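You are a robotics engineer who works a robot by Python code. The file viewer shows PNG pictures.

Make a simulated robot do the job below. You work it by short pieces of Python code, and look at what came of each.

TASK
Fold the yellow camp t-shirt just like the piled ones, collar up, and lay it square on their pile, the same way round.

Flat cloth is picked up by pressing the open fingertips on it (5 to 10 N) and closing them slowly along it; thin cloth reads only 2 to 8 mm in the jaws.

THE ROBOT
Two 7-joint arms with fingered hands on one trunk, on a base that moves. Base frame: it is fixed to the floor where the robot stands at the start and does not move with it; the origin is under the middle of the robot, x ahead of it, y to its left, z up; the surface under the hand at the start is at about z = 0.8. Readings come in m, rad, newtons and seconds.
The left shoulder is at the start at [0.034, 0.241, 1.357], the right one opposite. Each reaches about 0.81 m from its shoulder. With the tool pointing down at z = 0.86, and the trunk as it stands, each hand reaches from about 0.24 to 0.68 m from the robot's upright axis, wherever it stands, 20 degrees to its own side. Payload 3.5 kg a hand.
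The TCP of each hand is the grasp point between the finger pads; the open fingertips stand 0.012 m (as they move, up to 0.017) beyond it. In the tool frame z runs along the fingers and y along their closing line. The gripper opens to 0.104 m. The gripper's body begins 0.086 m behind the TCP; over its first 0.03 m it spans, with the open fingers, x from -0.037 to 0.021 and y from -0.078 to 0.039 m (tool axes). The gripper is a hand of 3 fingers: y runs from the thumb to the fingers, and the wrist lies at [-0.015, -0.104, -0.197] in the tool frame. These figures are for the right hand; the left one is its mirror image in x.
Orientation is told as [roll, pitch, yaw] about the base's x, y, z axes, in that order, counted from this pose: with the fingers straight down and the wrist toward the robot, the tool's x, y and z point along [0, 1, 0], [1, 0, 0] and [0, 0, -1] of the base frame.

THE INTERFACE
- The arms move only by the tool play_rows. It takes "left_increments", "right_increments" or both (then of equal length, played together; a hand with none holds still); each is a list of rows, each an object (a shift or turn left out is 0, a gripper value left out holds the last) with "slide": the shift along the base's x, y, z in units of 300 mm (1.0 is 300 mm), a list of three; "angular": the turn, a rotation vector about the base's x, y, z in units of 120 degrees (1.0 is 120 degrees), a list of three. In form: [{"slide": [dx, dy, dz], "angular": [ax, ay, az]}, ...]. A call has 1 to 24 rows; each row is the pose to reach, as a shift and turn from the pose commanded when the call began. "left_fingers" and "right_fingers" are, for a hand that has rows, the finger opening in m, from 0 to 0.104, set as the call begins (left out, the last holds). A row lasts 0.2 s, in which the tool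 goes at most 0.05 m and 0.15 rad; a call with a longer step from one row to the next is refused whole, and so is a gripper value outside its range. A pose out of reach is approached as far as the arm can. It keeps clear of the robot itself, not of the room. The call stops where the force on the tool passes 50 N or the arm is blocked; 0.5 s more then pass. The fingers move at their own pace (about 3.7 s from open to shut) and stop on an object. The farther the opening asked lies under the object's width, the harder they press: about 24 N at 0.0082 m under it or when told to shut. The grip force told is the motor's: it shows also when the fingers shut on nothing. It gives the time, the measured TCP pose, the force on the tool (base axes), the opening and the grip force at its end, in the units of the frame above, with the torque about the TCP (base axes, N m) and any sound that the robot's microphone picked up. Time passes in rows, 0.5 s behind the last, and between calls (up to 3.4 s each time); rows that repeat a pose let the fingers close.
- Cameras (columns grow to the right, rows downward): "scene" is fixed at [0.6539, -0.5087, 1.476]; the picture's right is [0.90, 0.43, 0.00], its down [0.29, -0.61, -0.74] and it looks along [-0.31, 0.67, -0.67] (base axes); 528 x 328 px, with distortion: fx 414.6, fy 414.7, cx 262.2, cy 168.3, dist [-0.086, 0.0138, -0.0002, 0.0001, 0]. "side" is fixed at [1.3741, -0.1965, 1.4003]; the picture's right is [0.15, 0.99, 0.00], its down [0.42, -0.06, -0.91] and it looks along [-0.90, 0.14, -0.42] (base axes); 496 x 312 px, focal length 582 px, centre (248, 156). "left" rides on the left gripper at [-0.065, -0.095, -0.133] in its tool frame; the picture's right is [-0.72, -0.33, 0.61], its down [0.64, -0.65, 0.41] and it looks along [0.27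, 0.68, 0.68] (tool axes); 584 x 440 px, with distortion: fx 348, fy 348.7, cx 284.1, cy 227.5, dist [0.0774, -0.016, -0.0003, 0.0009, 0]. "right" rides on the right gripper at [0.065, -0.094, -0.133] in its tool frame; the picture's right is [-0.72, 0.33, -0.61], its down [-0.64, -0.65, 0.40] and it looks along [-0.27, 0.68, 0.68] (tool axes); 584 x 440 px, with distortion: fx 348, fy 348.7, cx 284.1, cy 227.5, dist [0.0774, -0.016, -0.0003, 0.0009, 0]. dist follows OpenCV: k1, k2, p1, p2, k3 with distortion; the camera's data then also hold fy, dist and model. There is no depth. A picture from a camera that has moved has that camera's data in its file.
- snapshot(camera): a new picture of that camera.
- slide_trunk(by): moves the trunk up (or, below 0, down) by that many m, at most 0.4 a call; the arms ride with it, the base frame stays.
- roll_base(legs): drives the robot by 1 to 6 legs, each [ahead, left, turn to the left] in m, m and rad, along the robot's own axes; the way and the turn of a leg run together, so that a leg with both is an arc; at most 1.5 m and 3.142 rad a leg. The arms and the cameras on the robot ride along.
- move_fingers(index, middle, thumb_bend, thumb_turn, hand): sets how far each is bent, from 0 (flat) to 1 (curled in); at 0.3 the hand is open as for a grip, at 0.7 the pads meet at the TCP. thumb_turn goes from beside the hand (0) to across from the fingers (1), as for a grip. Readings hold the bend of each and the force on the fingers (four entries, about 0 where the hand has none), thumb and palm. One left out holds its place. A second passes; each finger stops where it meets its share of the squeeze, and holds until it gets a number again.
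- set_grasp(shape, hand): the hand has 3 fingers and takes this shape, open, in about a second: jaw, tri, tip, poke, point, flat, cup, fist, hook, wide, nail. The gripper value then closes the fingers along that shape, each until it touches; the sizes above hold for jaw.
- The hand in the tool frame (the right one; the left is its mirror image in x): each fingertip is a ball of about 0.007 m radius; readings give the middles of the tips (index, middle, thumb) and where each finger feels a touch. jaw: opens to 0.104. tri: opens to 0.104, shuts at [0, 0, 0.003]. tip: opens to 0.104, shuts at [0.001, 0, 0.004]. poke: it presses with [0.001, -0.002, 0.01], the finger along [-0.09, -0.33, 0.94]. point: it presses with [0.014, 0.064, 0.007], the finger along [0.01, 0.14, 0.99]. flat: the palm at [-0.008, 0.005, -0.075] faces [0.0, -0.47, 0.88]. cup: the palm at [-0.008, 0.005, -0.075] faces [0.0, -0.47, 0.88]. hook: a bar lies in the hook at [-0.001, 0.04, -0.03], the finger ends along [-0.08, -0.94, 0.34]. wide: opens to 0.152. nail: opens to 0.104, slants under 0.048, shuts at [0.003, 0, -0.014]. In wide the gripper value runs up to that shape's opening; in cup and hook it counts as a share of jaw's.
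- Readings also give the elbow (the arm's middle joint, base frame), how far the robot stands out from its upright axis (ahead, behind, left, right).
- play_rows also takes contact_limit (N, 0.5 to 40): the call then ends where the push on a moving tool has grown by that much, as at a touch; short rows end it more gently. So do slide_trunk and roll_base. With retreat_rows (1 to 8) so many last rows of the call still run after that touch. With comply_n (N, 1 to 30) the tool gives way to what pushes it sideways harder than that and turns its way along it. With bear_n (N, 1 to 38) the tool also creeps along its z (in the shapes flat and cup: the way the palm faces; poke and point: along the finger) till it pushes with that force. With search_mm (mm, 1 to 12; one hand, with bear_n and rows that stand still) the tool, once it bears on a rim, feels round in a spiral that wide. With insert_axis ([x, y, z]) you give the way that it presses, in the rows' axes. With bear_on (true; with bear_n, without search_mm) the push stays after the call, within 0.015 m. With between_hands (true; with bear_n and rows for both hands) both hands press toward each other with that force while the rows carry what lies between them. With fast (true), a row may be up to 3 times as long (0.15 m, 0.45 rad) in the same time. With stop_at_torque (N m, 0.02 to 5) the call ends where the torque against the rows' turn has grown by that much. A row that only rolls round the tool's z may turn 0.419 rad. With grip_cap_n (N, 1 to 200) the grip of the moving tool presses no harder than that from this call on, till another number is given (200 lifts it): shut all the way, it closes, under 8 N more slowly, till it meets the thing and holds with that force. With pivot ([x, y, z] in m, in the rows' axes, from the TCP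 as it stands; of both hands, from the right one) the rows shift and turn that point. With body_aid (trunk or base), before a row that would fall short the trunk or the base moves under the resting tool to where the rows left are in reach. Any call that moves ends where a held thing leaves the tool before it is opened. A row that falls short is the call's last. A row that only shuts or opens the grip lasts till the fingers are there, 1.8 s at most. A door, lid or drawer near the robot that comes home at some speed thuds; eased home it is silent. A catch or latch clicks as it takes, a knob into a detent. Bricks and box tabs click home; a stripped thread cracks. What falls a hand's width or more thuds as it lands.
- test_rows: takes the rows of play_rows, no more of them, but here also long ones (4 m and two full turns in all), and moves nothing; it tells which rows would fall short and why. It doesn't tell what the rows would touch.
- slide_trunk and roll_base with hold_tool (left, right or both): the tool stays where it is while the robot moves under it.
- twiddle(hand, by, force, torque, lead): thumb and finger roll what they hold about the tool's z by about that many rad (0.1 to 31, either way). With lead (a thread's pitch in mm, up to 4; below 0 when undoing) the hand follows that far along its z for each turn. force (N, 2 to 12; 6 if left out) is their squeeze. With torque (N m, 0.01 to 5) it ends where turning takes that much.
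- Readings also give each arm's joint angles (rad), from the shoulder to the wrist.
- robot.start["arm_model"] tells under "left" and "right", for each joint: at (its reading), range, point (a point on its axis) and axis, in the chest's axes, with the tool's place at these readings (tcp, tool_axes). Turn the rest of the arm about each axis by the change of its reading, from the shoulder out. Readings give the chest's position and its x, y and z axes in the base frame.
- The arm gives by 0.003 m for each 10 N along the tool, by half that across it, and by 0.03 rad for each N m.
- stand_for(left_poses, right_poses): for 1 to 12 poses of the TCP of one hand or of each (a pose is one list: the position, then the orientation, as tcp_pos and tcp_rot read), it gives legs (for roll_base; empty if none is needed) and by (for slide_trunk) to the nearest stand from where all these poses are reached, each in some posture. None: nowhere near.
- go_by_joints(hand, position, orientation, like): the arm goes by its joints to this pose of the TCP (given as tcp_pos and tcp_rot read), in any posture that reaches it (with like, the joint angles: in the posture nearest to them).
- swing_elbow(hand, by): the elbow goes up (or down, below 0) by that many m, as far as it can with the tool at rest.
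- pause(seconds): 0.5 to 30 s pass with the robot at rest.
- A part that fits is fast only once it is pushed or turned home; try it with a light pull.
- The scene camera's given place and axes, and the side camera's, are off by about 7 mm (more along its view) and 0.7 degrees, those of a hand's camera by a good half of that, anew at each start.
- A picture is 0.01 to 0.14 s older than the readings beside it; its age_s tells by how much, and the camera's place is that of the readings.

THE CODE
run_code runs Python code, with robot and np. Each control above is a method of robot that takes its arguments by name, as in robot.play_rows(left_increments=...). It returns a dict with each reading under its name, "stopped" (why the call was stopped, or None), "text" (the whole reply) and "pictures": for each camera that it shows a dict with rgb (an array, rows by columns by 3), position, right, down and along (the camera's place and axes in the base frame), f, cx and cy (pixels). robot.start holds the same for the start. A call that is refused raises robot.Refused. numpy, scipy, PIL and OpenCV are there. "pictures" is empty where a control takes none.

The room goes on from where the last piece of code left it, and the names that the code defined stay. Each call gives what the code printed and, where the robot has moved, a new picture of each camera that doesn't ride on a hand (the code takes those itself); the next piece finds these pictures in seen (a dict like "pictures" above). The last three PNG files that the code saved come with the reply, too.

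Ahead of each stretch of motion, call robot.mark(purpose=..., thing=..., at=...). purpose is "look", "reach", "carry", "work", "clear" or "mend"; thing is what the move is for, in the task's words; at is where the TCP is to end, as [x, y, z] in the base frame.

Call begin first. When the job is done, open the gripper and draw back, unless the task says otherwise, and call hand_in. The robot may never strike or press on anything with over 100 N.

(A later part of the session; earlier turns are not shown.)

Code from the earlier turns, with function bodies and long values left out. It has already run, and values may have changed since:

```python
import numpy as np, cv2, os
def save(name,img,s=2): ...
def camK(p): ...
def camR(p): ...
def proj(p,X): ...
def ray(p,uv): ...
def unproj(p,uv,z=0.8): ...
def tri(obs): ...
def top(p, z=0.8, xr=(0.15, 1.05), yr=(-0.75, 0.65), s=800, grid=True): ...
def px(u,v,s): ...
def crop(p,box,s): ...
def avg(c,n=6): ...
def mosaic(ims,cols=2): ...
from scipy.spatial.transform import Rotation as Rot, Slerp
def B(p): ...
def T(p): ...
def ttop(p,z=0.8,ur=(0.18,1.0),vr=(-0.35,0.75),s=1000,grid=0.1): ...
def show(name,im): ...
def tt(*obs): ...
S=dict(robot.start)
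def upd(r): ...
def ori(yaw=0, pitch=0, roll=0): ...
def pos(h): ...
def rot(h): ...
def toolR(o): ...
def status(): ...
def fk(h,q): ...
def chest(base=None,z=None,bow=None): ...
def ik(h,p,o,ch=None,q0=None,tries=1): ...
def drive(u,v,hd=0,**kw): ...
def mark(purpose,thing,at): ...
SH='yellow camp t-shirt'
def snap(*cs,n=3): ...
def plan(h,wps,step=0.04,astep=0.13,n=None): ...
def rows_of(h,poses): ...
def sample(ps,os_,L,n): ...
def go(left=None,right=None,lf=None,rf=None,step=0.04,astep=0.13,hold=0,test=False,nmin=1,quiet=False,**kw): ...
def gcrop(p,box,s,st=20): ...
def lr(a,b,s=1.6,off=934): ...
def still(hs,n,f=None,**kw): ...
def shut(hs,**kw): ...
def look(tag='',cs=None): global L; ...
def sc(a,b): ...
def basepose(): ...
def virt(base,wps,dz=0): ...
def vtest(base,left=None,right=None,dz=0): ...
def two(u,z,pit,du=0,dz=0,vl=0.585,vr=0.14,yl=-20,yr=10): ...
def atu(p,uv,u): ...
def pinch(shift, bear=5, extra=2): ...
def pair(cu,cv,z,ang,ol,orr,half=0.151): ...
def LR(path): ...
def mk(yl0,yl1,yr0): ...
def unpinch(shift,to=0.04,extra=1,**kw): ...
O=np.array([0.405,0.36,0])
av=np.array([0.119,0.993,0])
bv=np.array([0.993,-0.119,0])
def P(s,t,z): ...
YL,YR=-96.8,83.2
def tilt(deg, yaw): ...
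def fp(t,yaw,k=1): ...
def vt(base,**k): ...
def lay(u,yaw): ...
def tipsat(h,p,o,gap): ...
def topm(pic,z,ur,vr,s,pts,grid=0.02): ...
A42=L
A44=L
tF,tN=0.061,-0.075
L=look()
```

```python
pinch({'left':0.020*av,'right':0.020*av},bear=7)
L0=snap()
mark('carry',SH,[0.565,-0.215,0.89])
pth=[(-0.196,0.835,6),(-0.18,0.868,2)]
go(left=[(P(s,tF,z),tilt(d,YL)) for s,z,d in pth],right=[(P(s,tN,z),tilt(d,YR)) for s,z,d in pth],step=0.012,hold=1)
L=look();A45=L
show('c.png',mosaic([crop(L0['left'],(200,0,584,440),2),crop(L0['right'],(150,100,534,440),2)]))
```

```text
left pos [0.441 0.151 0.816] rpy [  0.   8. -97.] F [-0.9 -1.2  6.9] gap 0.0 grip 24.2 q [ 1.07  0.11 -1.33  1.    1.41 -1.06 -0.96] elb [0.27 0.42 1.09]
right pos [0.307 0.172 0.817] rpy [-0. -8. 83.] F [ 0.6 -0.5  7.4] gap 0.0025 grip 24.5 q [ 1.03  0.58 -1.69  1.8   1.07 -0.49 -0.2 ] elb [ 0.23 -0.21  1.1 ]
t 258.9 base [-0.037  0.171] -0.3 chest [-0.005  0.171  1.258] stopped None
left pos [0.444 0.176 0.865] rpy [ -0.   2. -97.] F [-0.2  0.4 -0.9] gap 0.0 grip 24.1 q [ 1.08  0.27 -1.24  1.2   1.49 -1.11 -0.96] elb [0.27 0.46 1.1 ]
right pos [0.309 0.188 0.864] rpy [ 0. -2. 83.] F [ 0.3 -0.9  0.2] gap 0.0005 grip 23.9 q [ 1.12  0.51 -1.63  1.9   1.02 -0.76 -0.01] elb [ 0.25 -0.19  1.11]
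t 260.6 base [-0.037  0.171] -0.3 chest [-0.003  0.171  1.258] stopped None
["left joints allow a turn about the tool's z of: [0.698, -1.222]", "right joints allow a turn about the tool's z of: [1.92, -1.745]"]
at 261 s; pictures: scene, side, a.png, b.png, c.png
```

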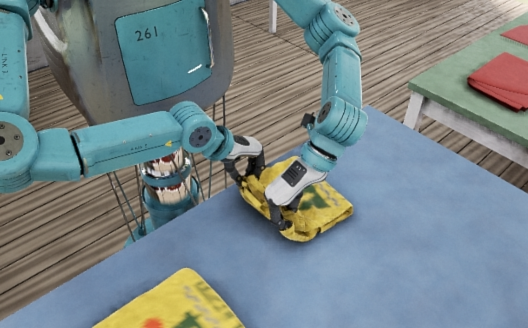

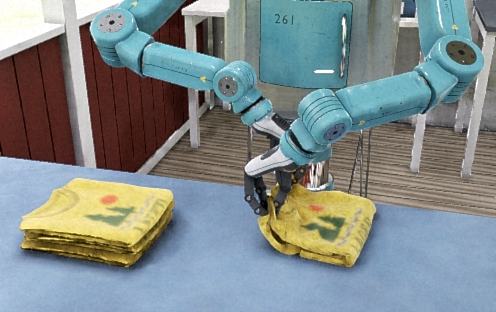

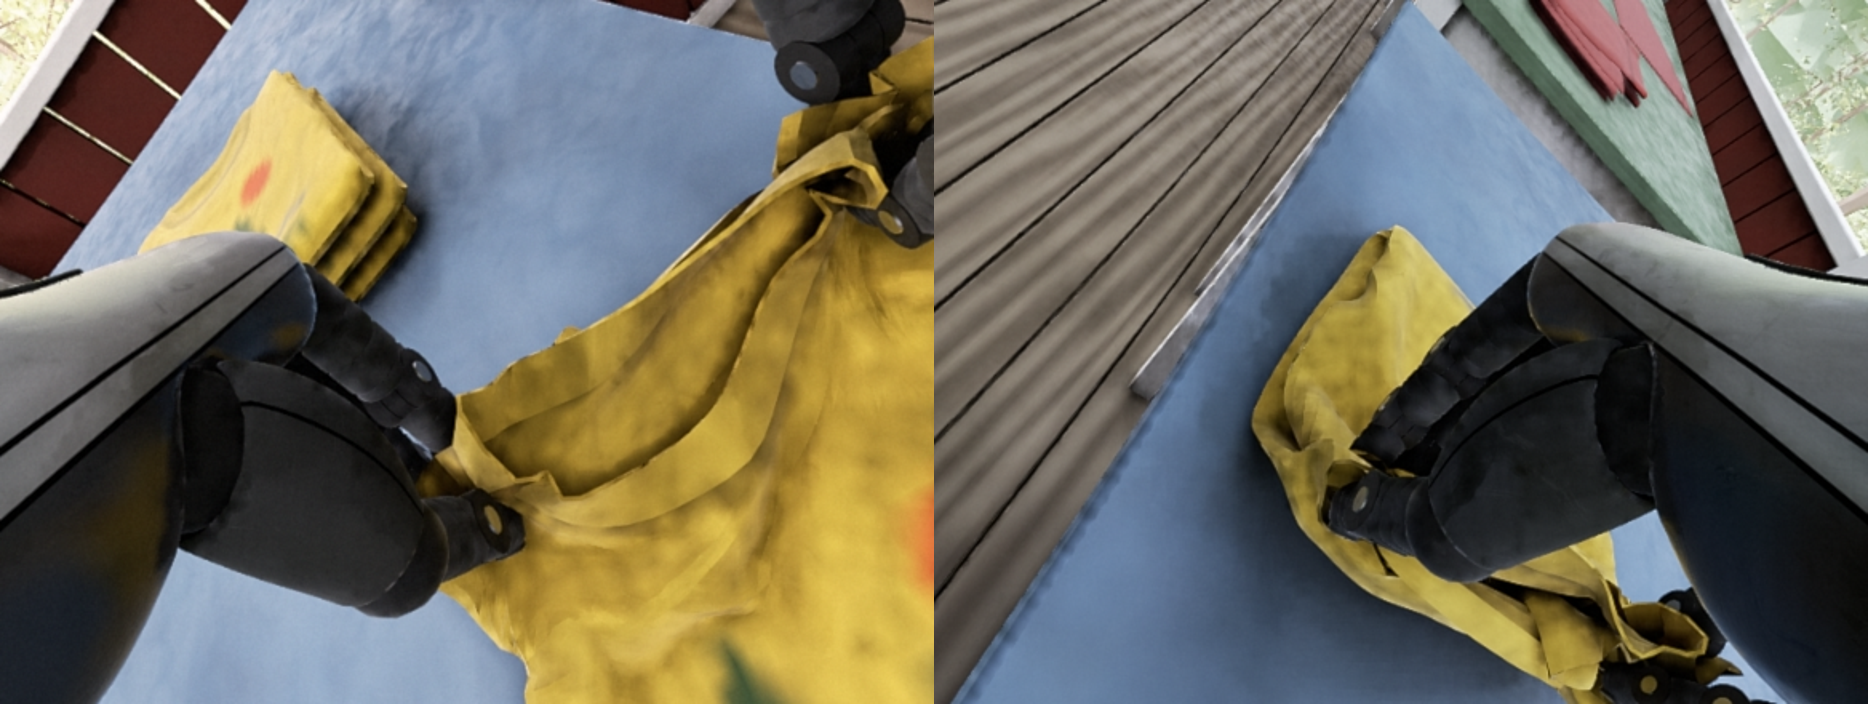

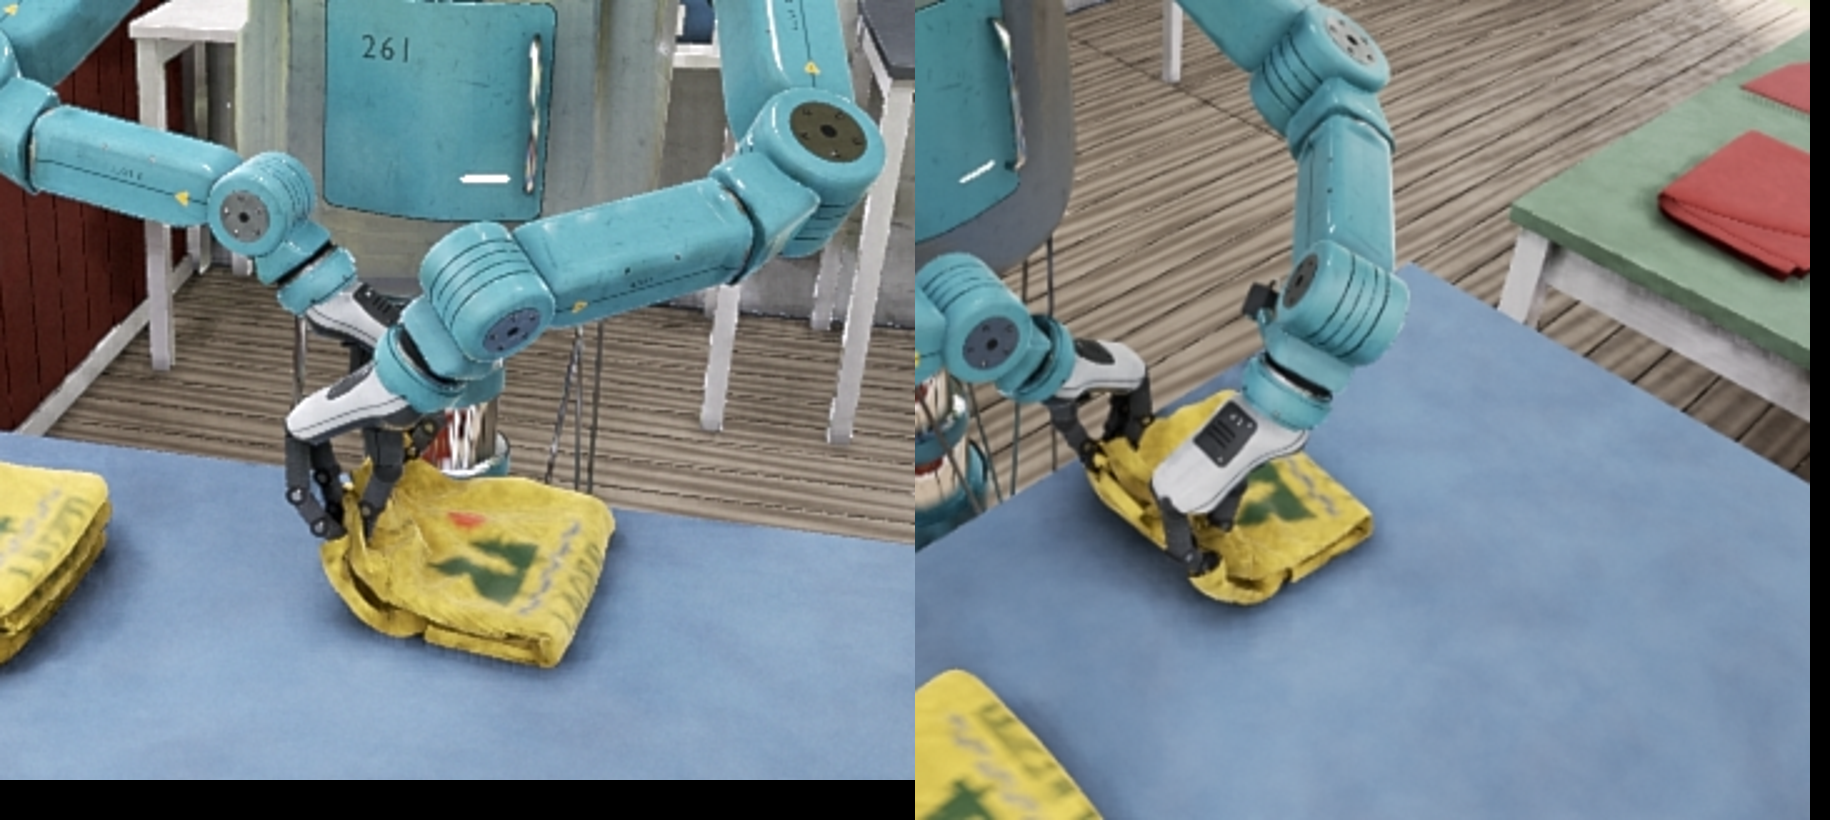

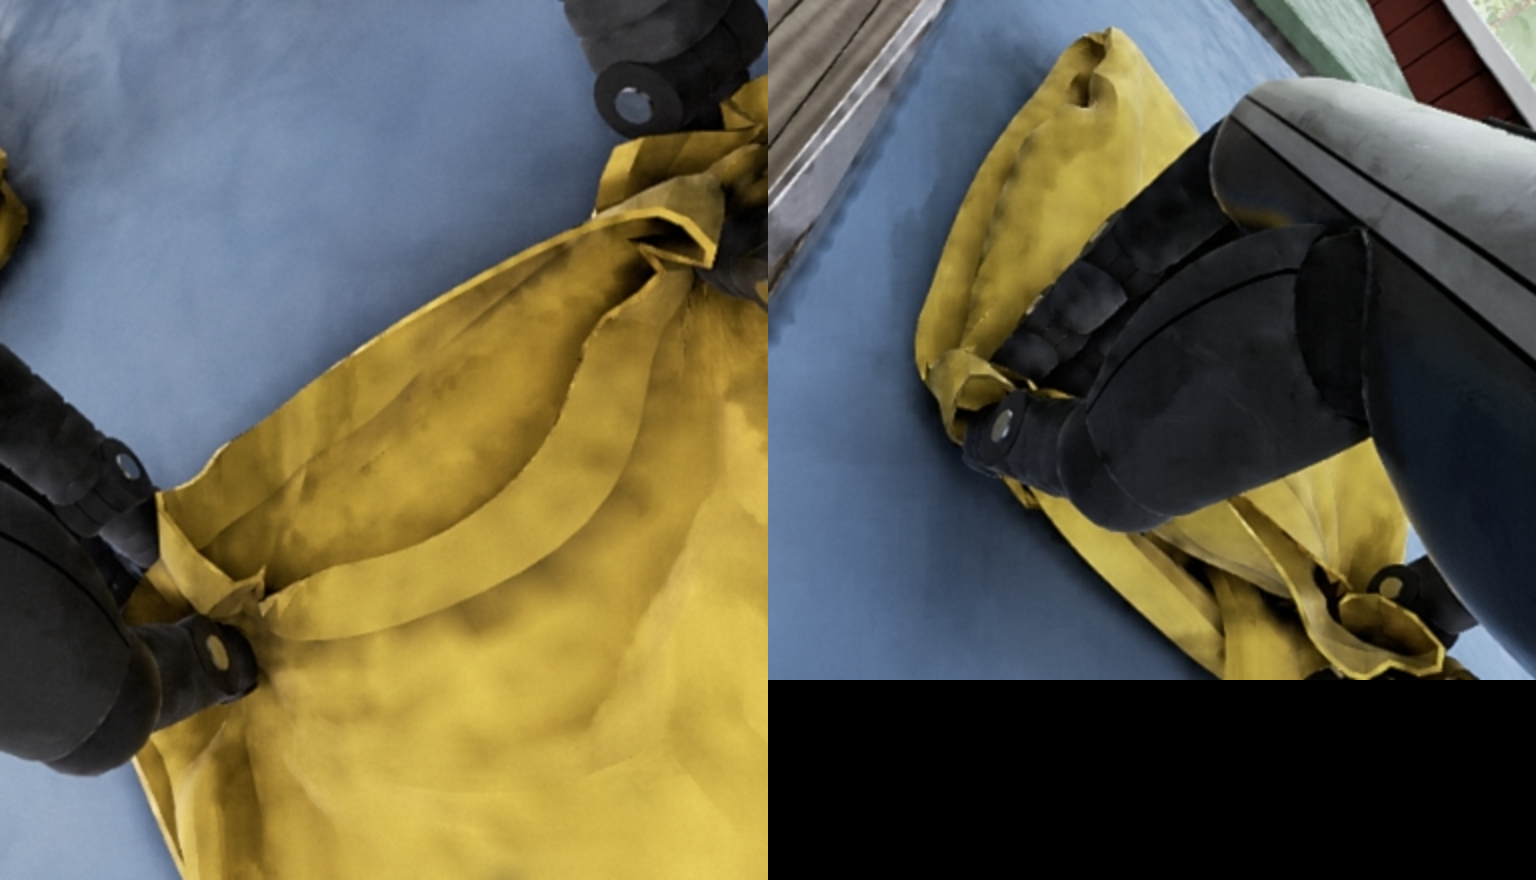

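```python
for uv in [(2,176),(70,135)]: print('wall foot',T(unproj(L['side'],uv,0.0)).round(2))
ims=[ttop(p['left'],0.86,(0.36,0.64),(-0.29,0.03),1900,0.02) for p in (A42,A44,A45)]
show('a.png',mosaic(ims[:2]));show('b.png',mosaic([ims[2],ttop(L['scene'],0.86,(0.36,0.64),(-0.29,0.03),1900,0.02)]))
H=0.068
lift=[(P(-0.13,tF,0.93),tilt(0,YL)),(P(-0.06,tF,1.01),tilt(0,YL+2)),(np.array([0.395+H,0.35,1.06]),ori(-90)),(np.array([0.395+H,0.35,1.115]),ori(-90))]
liftR=[(P(-0.13,tN,0.93),tilt(0,YR)),(P(-0.06,tN,1.01),tilt(0,YR+2)),(np.array([0.395-H,0.35,1.06]),ori(90)),(np.array([0.395-H,0.35,1.115]),ori(90))]
r=go(left=lift,right=liftR,step=0.025,test=True)
```

```text
wall foot [[-0.99 -1.61  0.  ]]
wall foot [[-1.59 -1.55  0.  ]]
every row is in reach
left fingertips at the last pose, as now bent (base frame): [[0.558, 0.133, 1.109], [0.577, 0.129, 1.111], [0.57, 0.145, 1.111]]
right fingertips at the last pose, as now bent (base frame): [[0.441, 0.196, 1.112], [0.453, 0.188, 1.111], [0.437, 0.178, 1.112]]
at 261 s; pictures: scene, side, a.png, b.png
```

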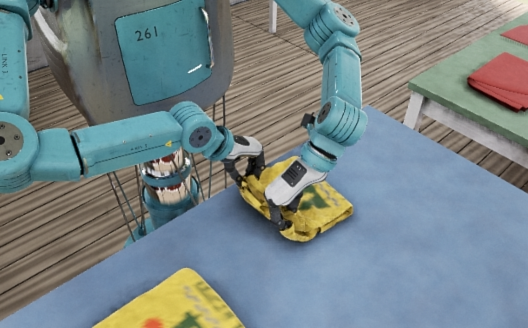

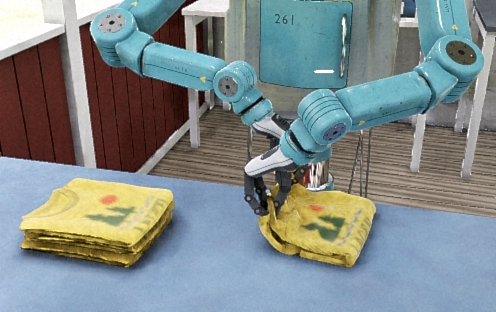

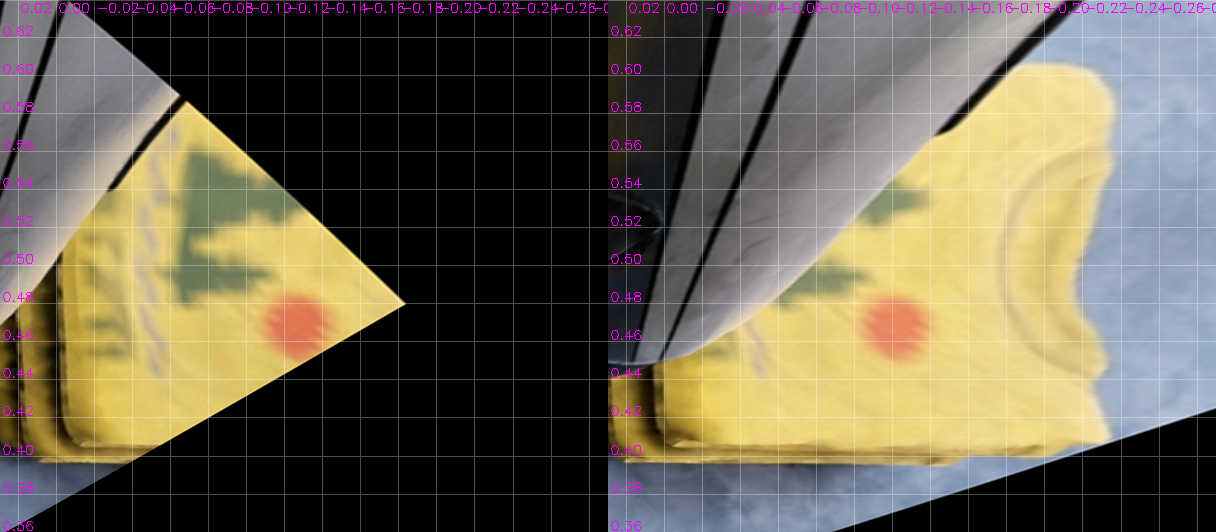

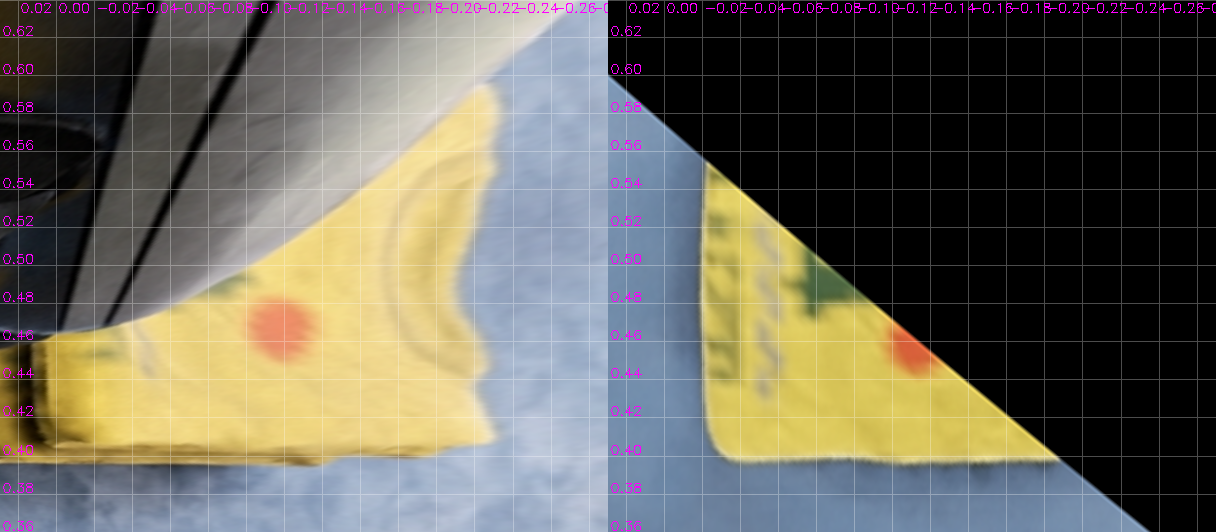

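```python
def sun(pic,box):
    x0,y0,x1,y1=box;im=pic['rgb'][y0:y1,x0:x1].astype(float)
    m=np.clip((im[...,0]-im[...,1])-55,0,None)*(im[...,0]>170)
    ys,xs=np.indices(m.shape);return (x0+(xs*m).sum()/m.sum(),y0+(ys*m).sum()/m.sum())
obs=[(A42['left'],sun(A42['left'],(10,0,70,60))),(A44['left'],sun(A44['left'],(90,65,145,125))),(A45['left'],sun(A45['left'],(140,90,185,140))),(L['side'],sun(L['side'],(95,190,125,210)))]
print([np.round(o[1],1) for o in obs]);print(tt(*obs));print(tt(obs[0],obs[3]),tt(obs[0],obs[2]))
go(left=lift,right=liftR,step=0.022)
L=look();A46=L
```

```text
[array([36.9, 22.7]), array([117.2,  96. ]), array([159.3, 114.2]), array([108.5, 199.4])]
(array([ 0.47 , -0.133,  0.856]), array([0.   , 0.001, 0.002, 0.003]))
(array([ 0.469, -0.133,  0.858]), array([0.001, 0.001])) (array([ 0.473, -0.146,  0.85 ]), array([0., 0.]))
left pos [0.463 0.351 1.114] rpy [ -0.   0. -90.] F [ 0.1  0.  -1.2] gap 0.0 grip 23.7 q [ 1.41  0.72 -0.99  1.48  1.83 -1.54 -0.82] elb [0.26 0.59 1.21]
right pos [0.327 0.351 1.115] rpy [-0.  0. 90.] F [ 0.6 -0.6  0.6] gap 0.0005 grip 23.8 q [ 1.73 -0.04 -1.46  1.53  1.63 -1.04  0.01] elb [ 0.32 -0.03  1.28]
t 264.9 base [-0.037  0.171] -0.3 chest [-0.003  0.171  1.258] stopped None
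["left joints allow a turn about the tool's z of: [1.92, -1.222]", "right joints allow a turn about the tool's z of: [1.571, -1.047]"]
at 265 s; pictures: scene, side, a.png, b.png
```

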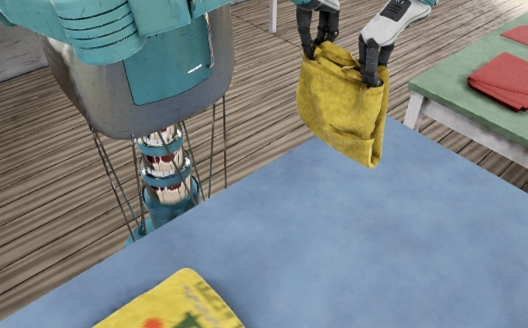

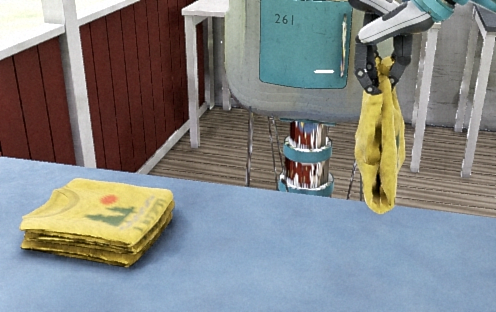

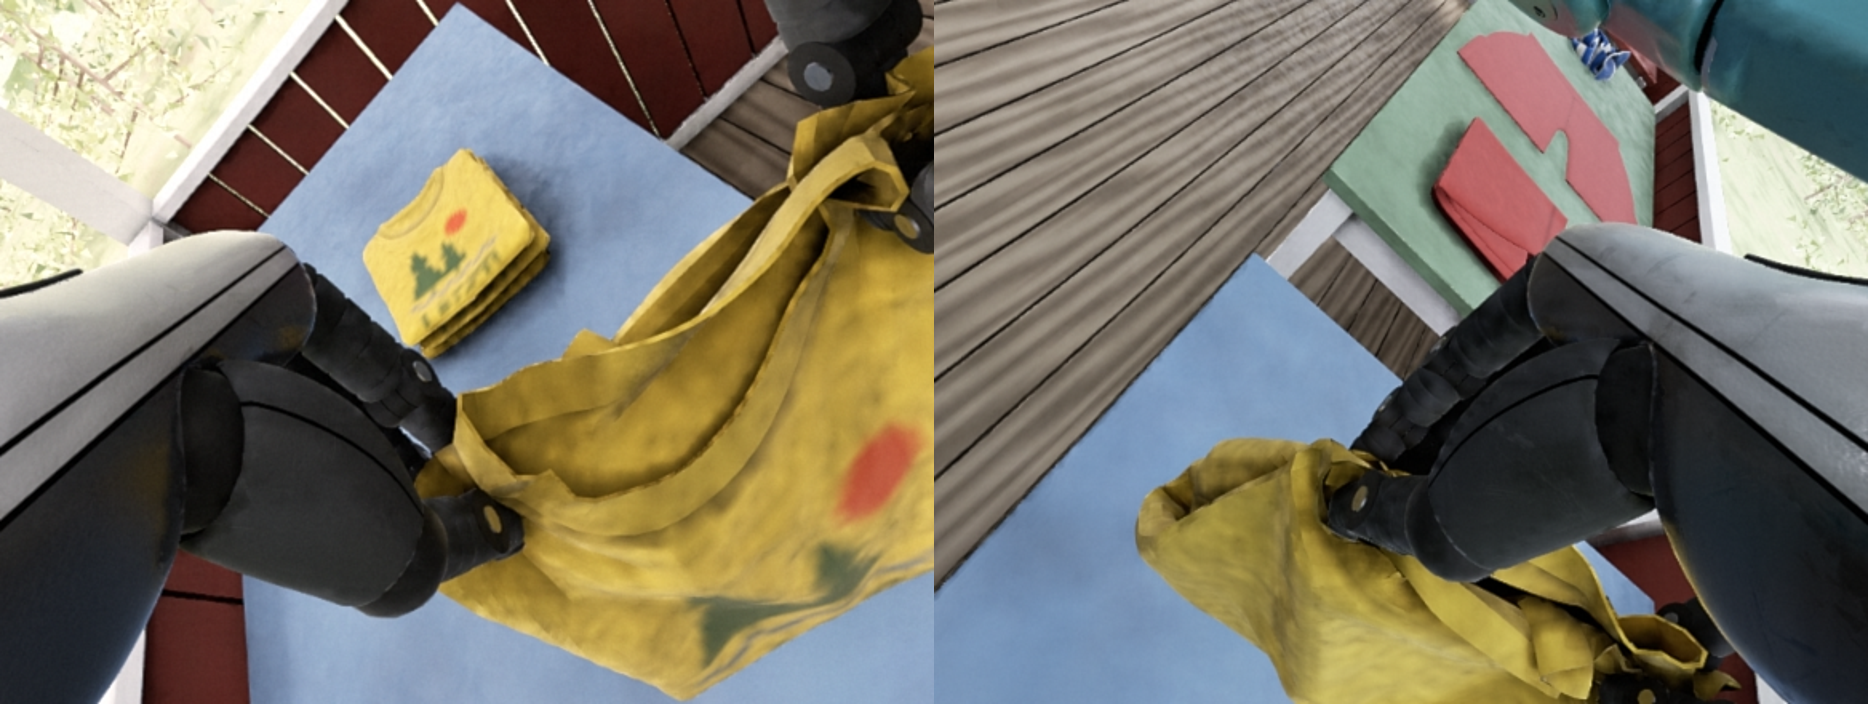

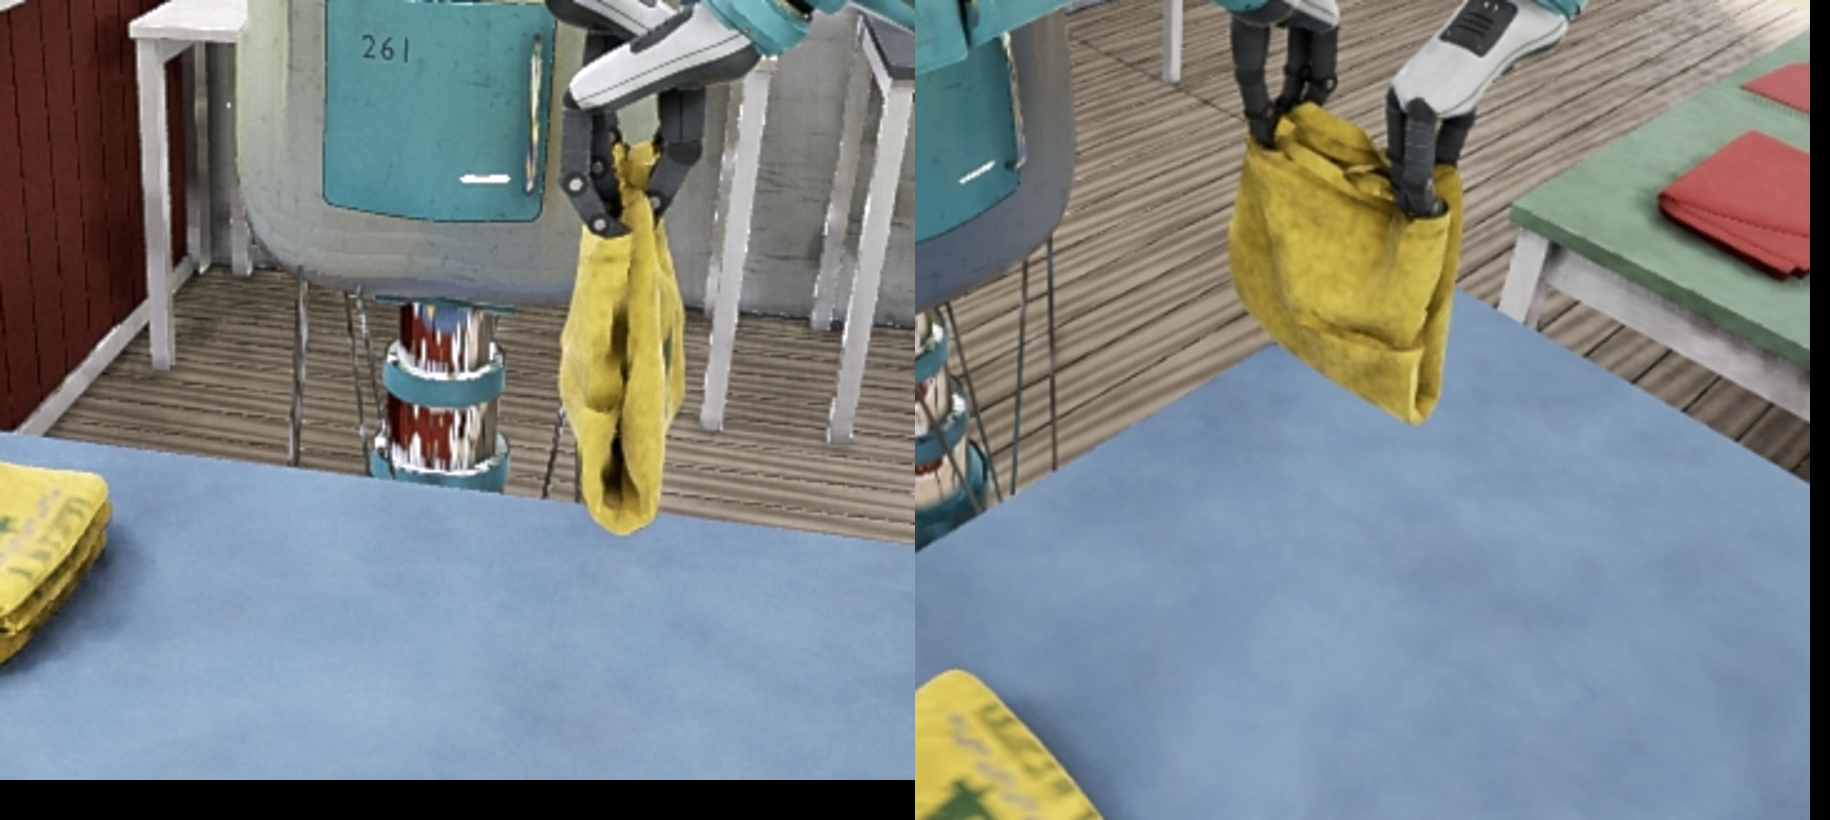

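```python
print('far bottom',tt((L['side'],(379,213)),(L['scene'],(371,168))))
print('far bottom w/left',tt((L['side'],(379,213)),(L['left'],(427,437))))
show('a.png',mosaic([gcrop(L['left'],(210,80,360,235),5,20),ttop(L['left'],0.857,(0.36,0.64),(-0.29,0.03),2700,0.05)]))
show('b.png',mosaic([gcrop(L['scene'],(280,20,410,180),5,20),gcrop(L['side'],(330,50,430,220),4.7,20)]))
```

```text
far bottom (array([0.484, 0.367, 0.915]), array([0.001, 0.001]))
far bottom w/left (array([0.498, 0.382, 0.92 ]), array([0.015, 0.015]))
at 265 s; pictures: a.png, b.png
```

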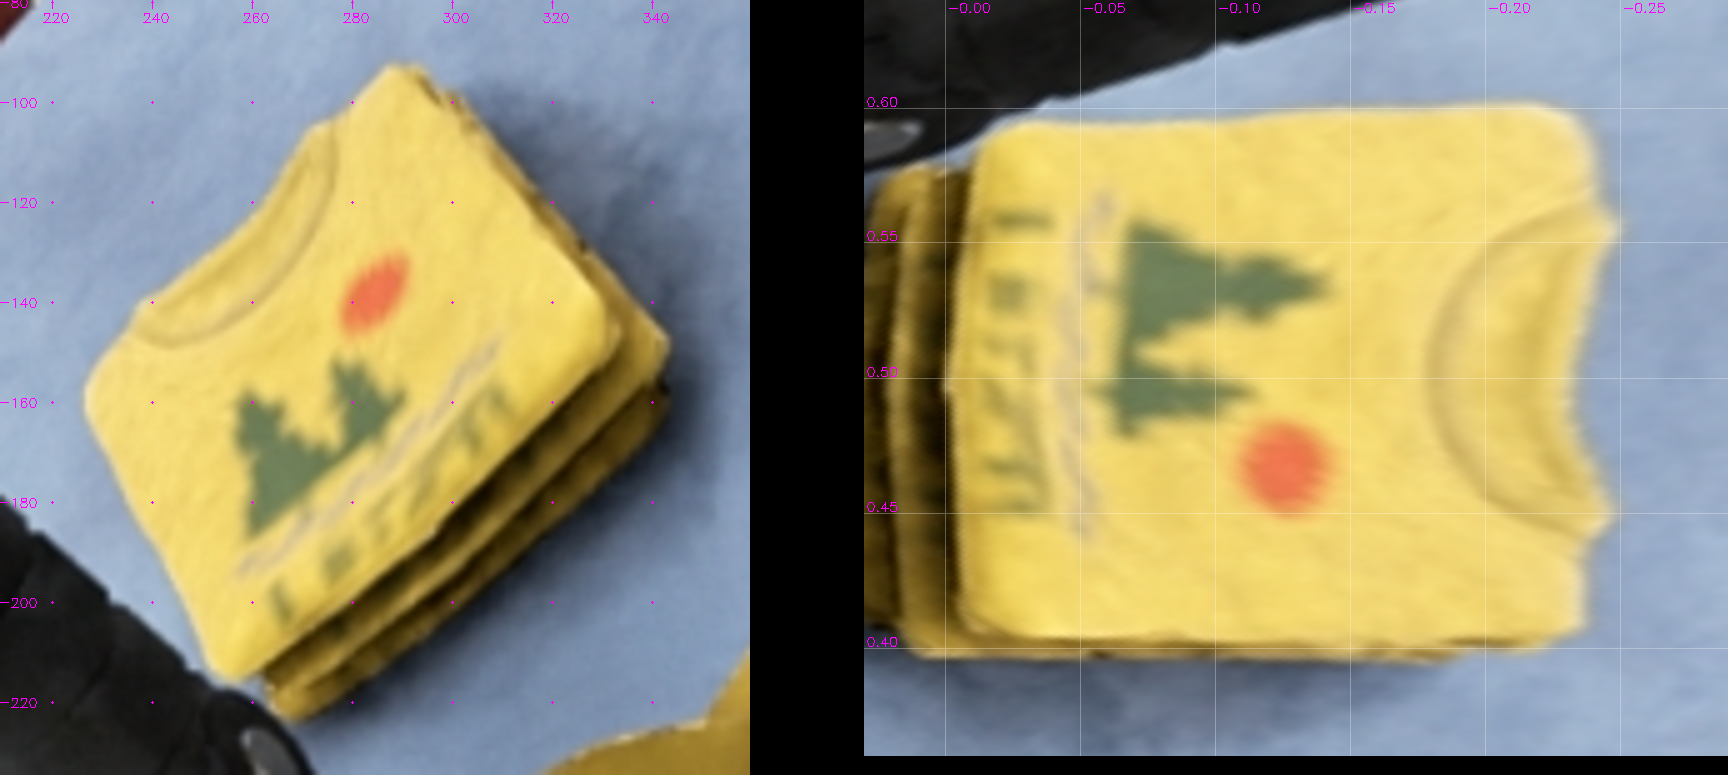

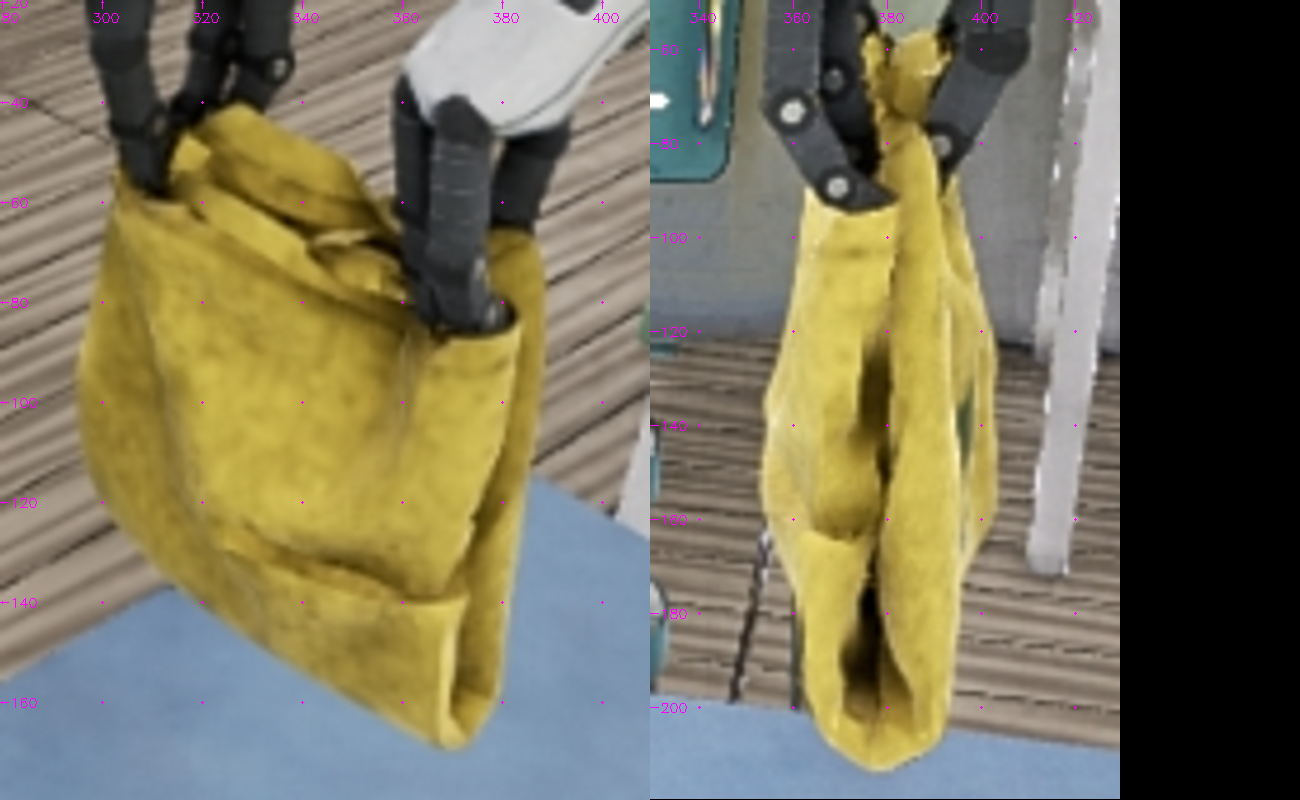

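```python
mark('carry',SH,[0.563,-0.21,0.885])
drive(0.062,-0.19,0);status()
L=look();A47=L
def layp(u,yaw,pth): return [(np.array([u,v,z]),Rot.from_euler('x',d,degrees=True)*ori(yaw)) for v,z,d in pth]
pth=[(-0.012,1.065,3),(-0.05,1.04,8),(-0.11,0.99,16),(-0.165,0.935,23),(-0.205,0.89,27)]
r=go(left=layp(0.563,-90,pth),right=layp(0.427,90,pth),step=0.02,test=True)
```

```text
left pos [ 0.56  -0.003  1.114] rpy [ -0.   0. -90.] F [-0.2  0.5 -0.9] gap 0.0 grip 24.5 q [ 1.41  0.72 -0.99  1.48  1.83 -1.54 -0.82] elb [0.35 0.24 1.21]
right pos [ 0.424 -0.003  1.115] rpy [-0.  0. 90.] F [ 0.3 -0.6  0.3] gap 0.0005 grip 24.4 q [ 1.73 -0.04 -1.46  1.54  1.62 -1.04  0.01] elb [ 0.41 -0.38  1.28]
t 267.9 base [ 0.065 -0.183] -0.1 chest [ 0.094 -0.183  1.258] stopped None
every row is in reach
left fingertips at the last pose, as now bent (base frame): [[0.427, -0.413, 0.885], [0.445, -0.418, 0.887], [0.439, -0.403, 0.893]]
right fingertips at the last pose, as now bent (base frame): [[0.309, -0.352, 0.89], [0.322, -0.359, 0.889], [0.306, -0.368, 0.882]]
at 269 s; pictures: scene, side, a.png, b.png
```

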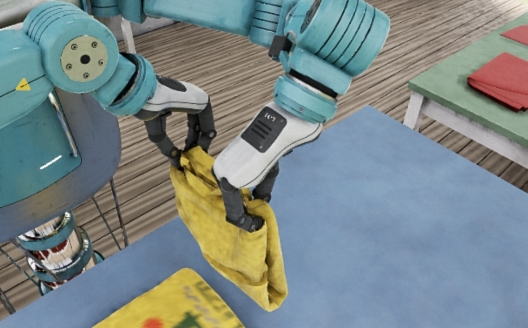

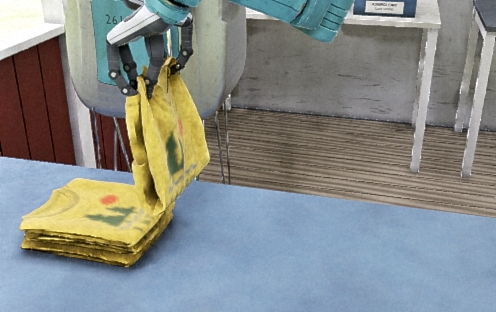

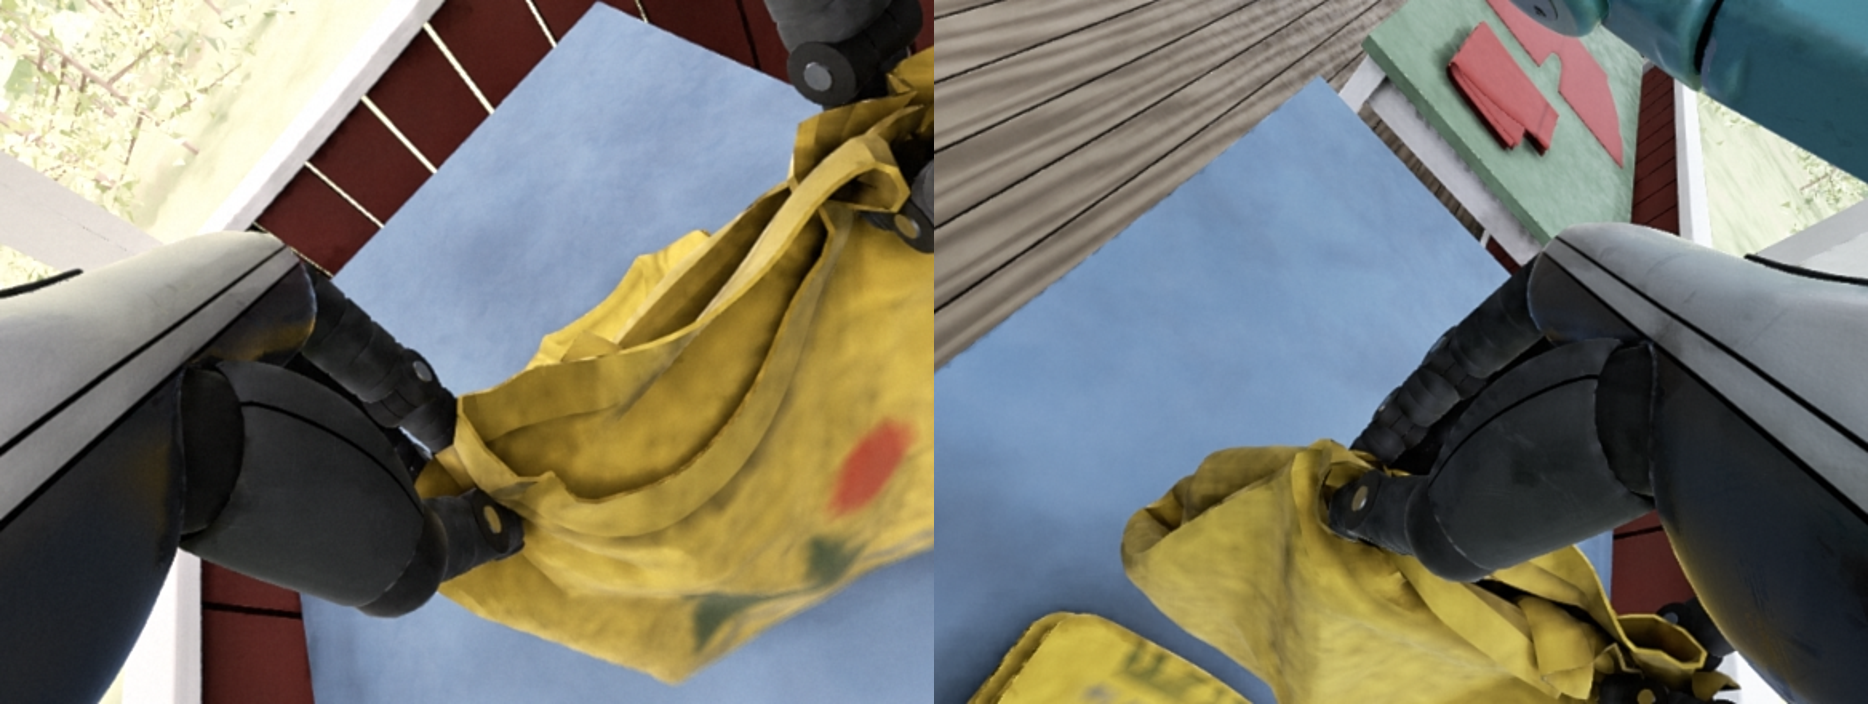

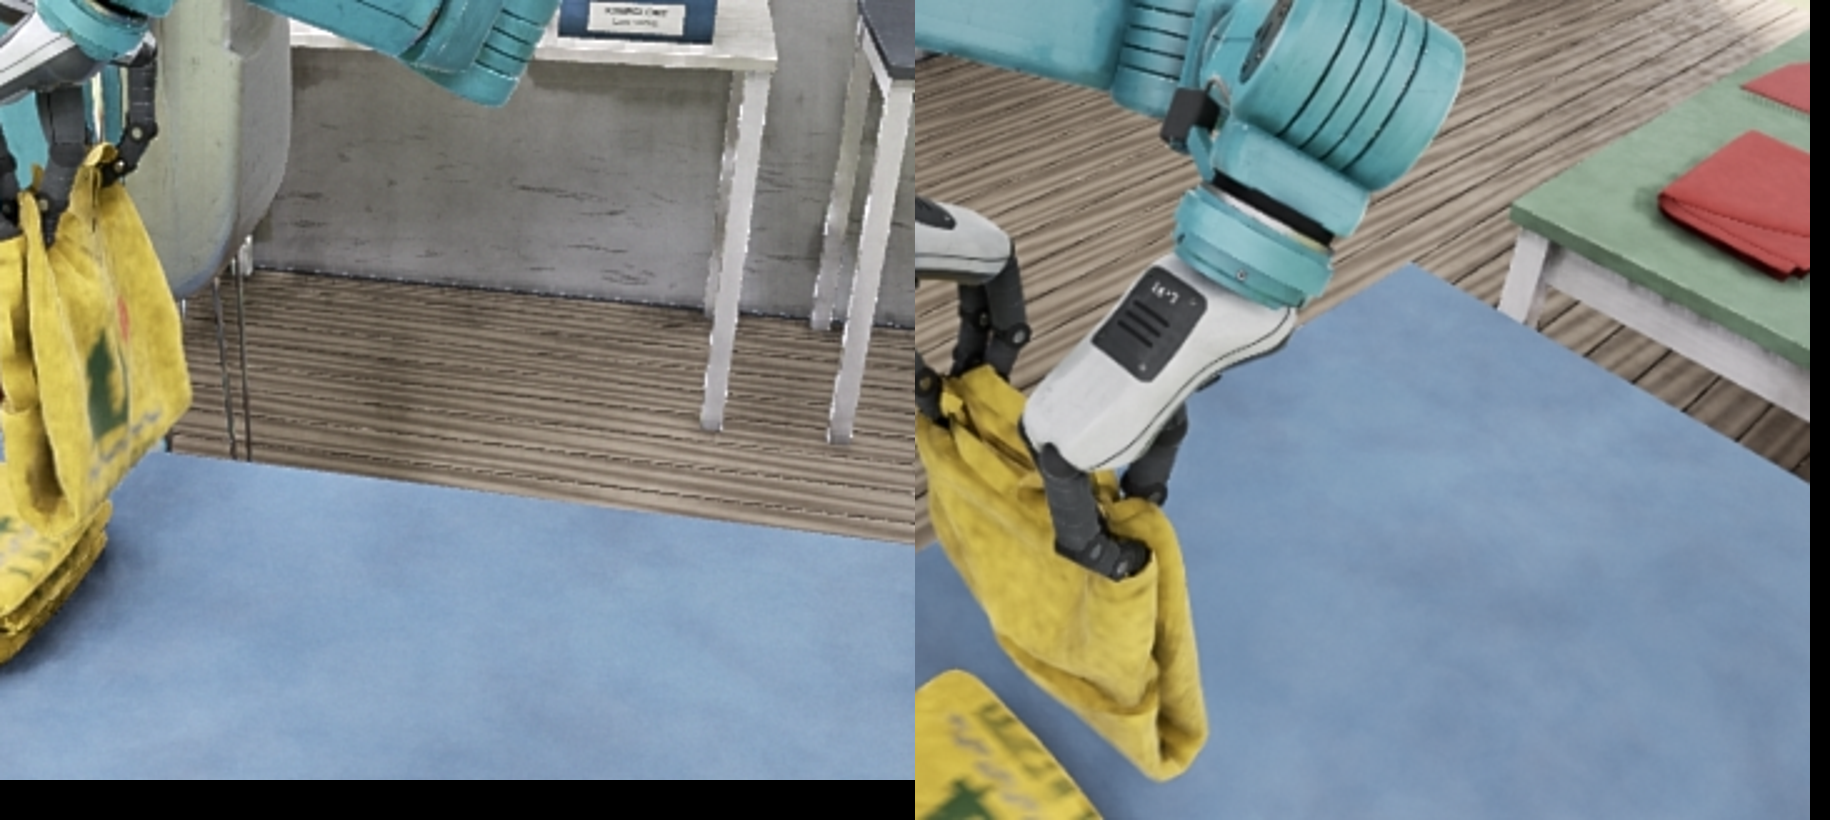

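```python
L=snap()
show('a.png',mosaic([gcrop(L['side'],(90,50,230,270),4,20),gcrop(L['scene'],(130,130,310,328),4.4,20)]))
show('b.png',gcrop(L['right'],(0,250,280,440),4,20))
print('far bottom',tt((L['side'],(152,214)),(L['scene'],(270,311))))
```

```text
far bottom (array([0.58 , 0.007, 0.912]), array([0., 0.]))
at 269 s; pictures: a.png, b.png
```

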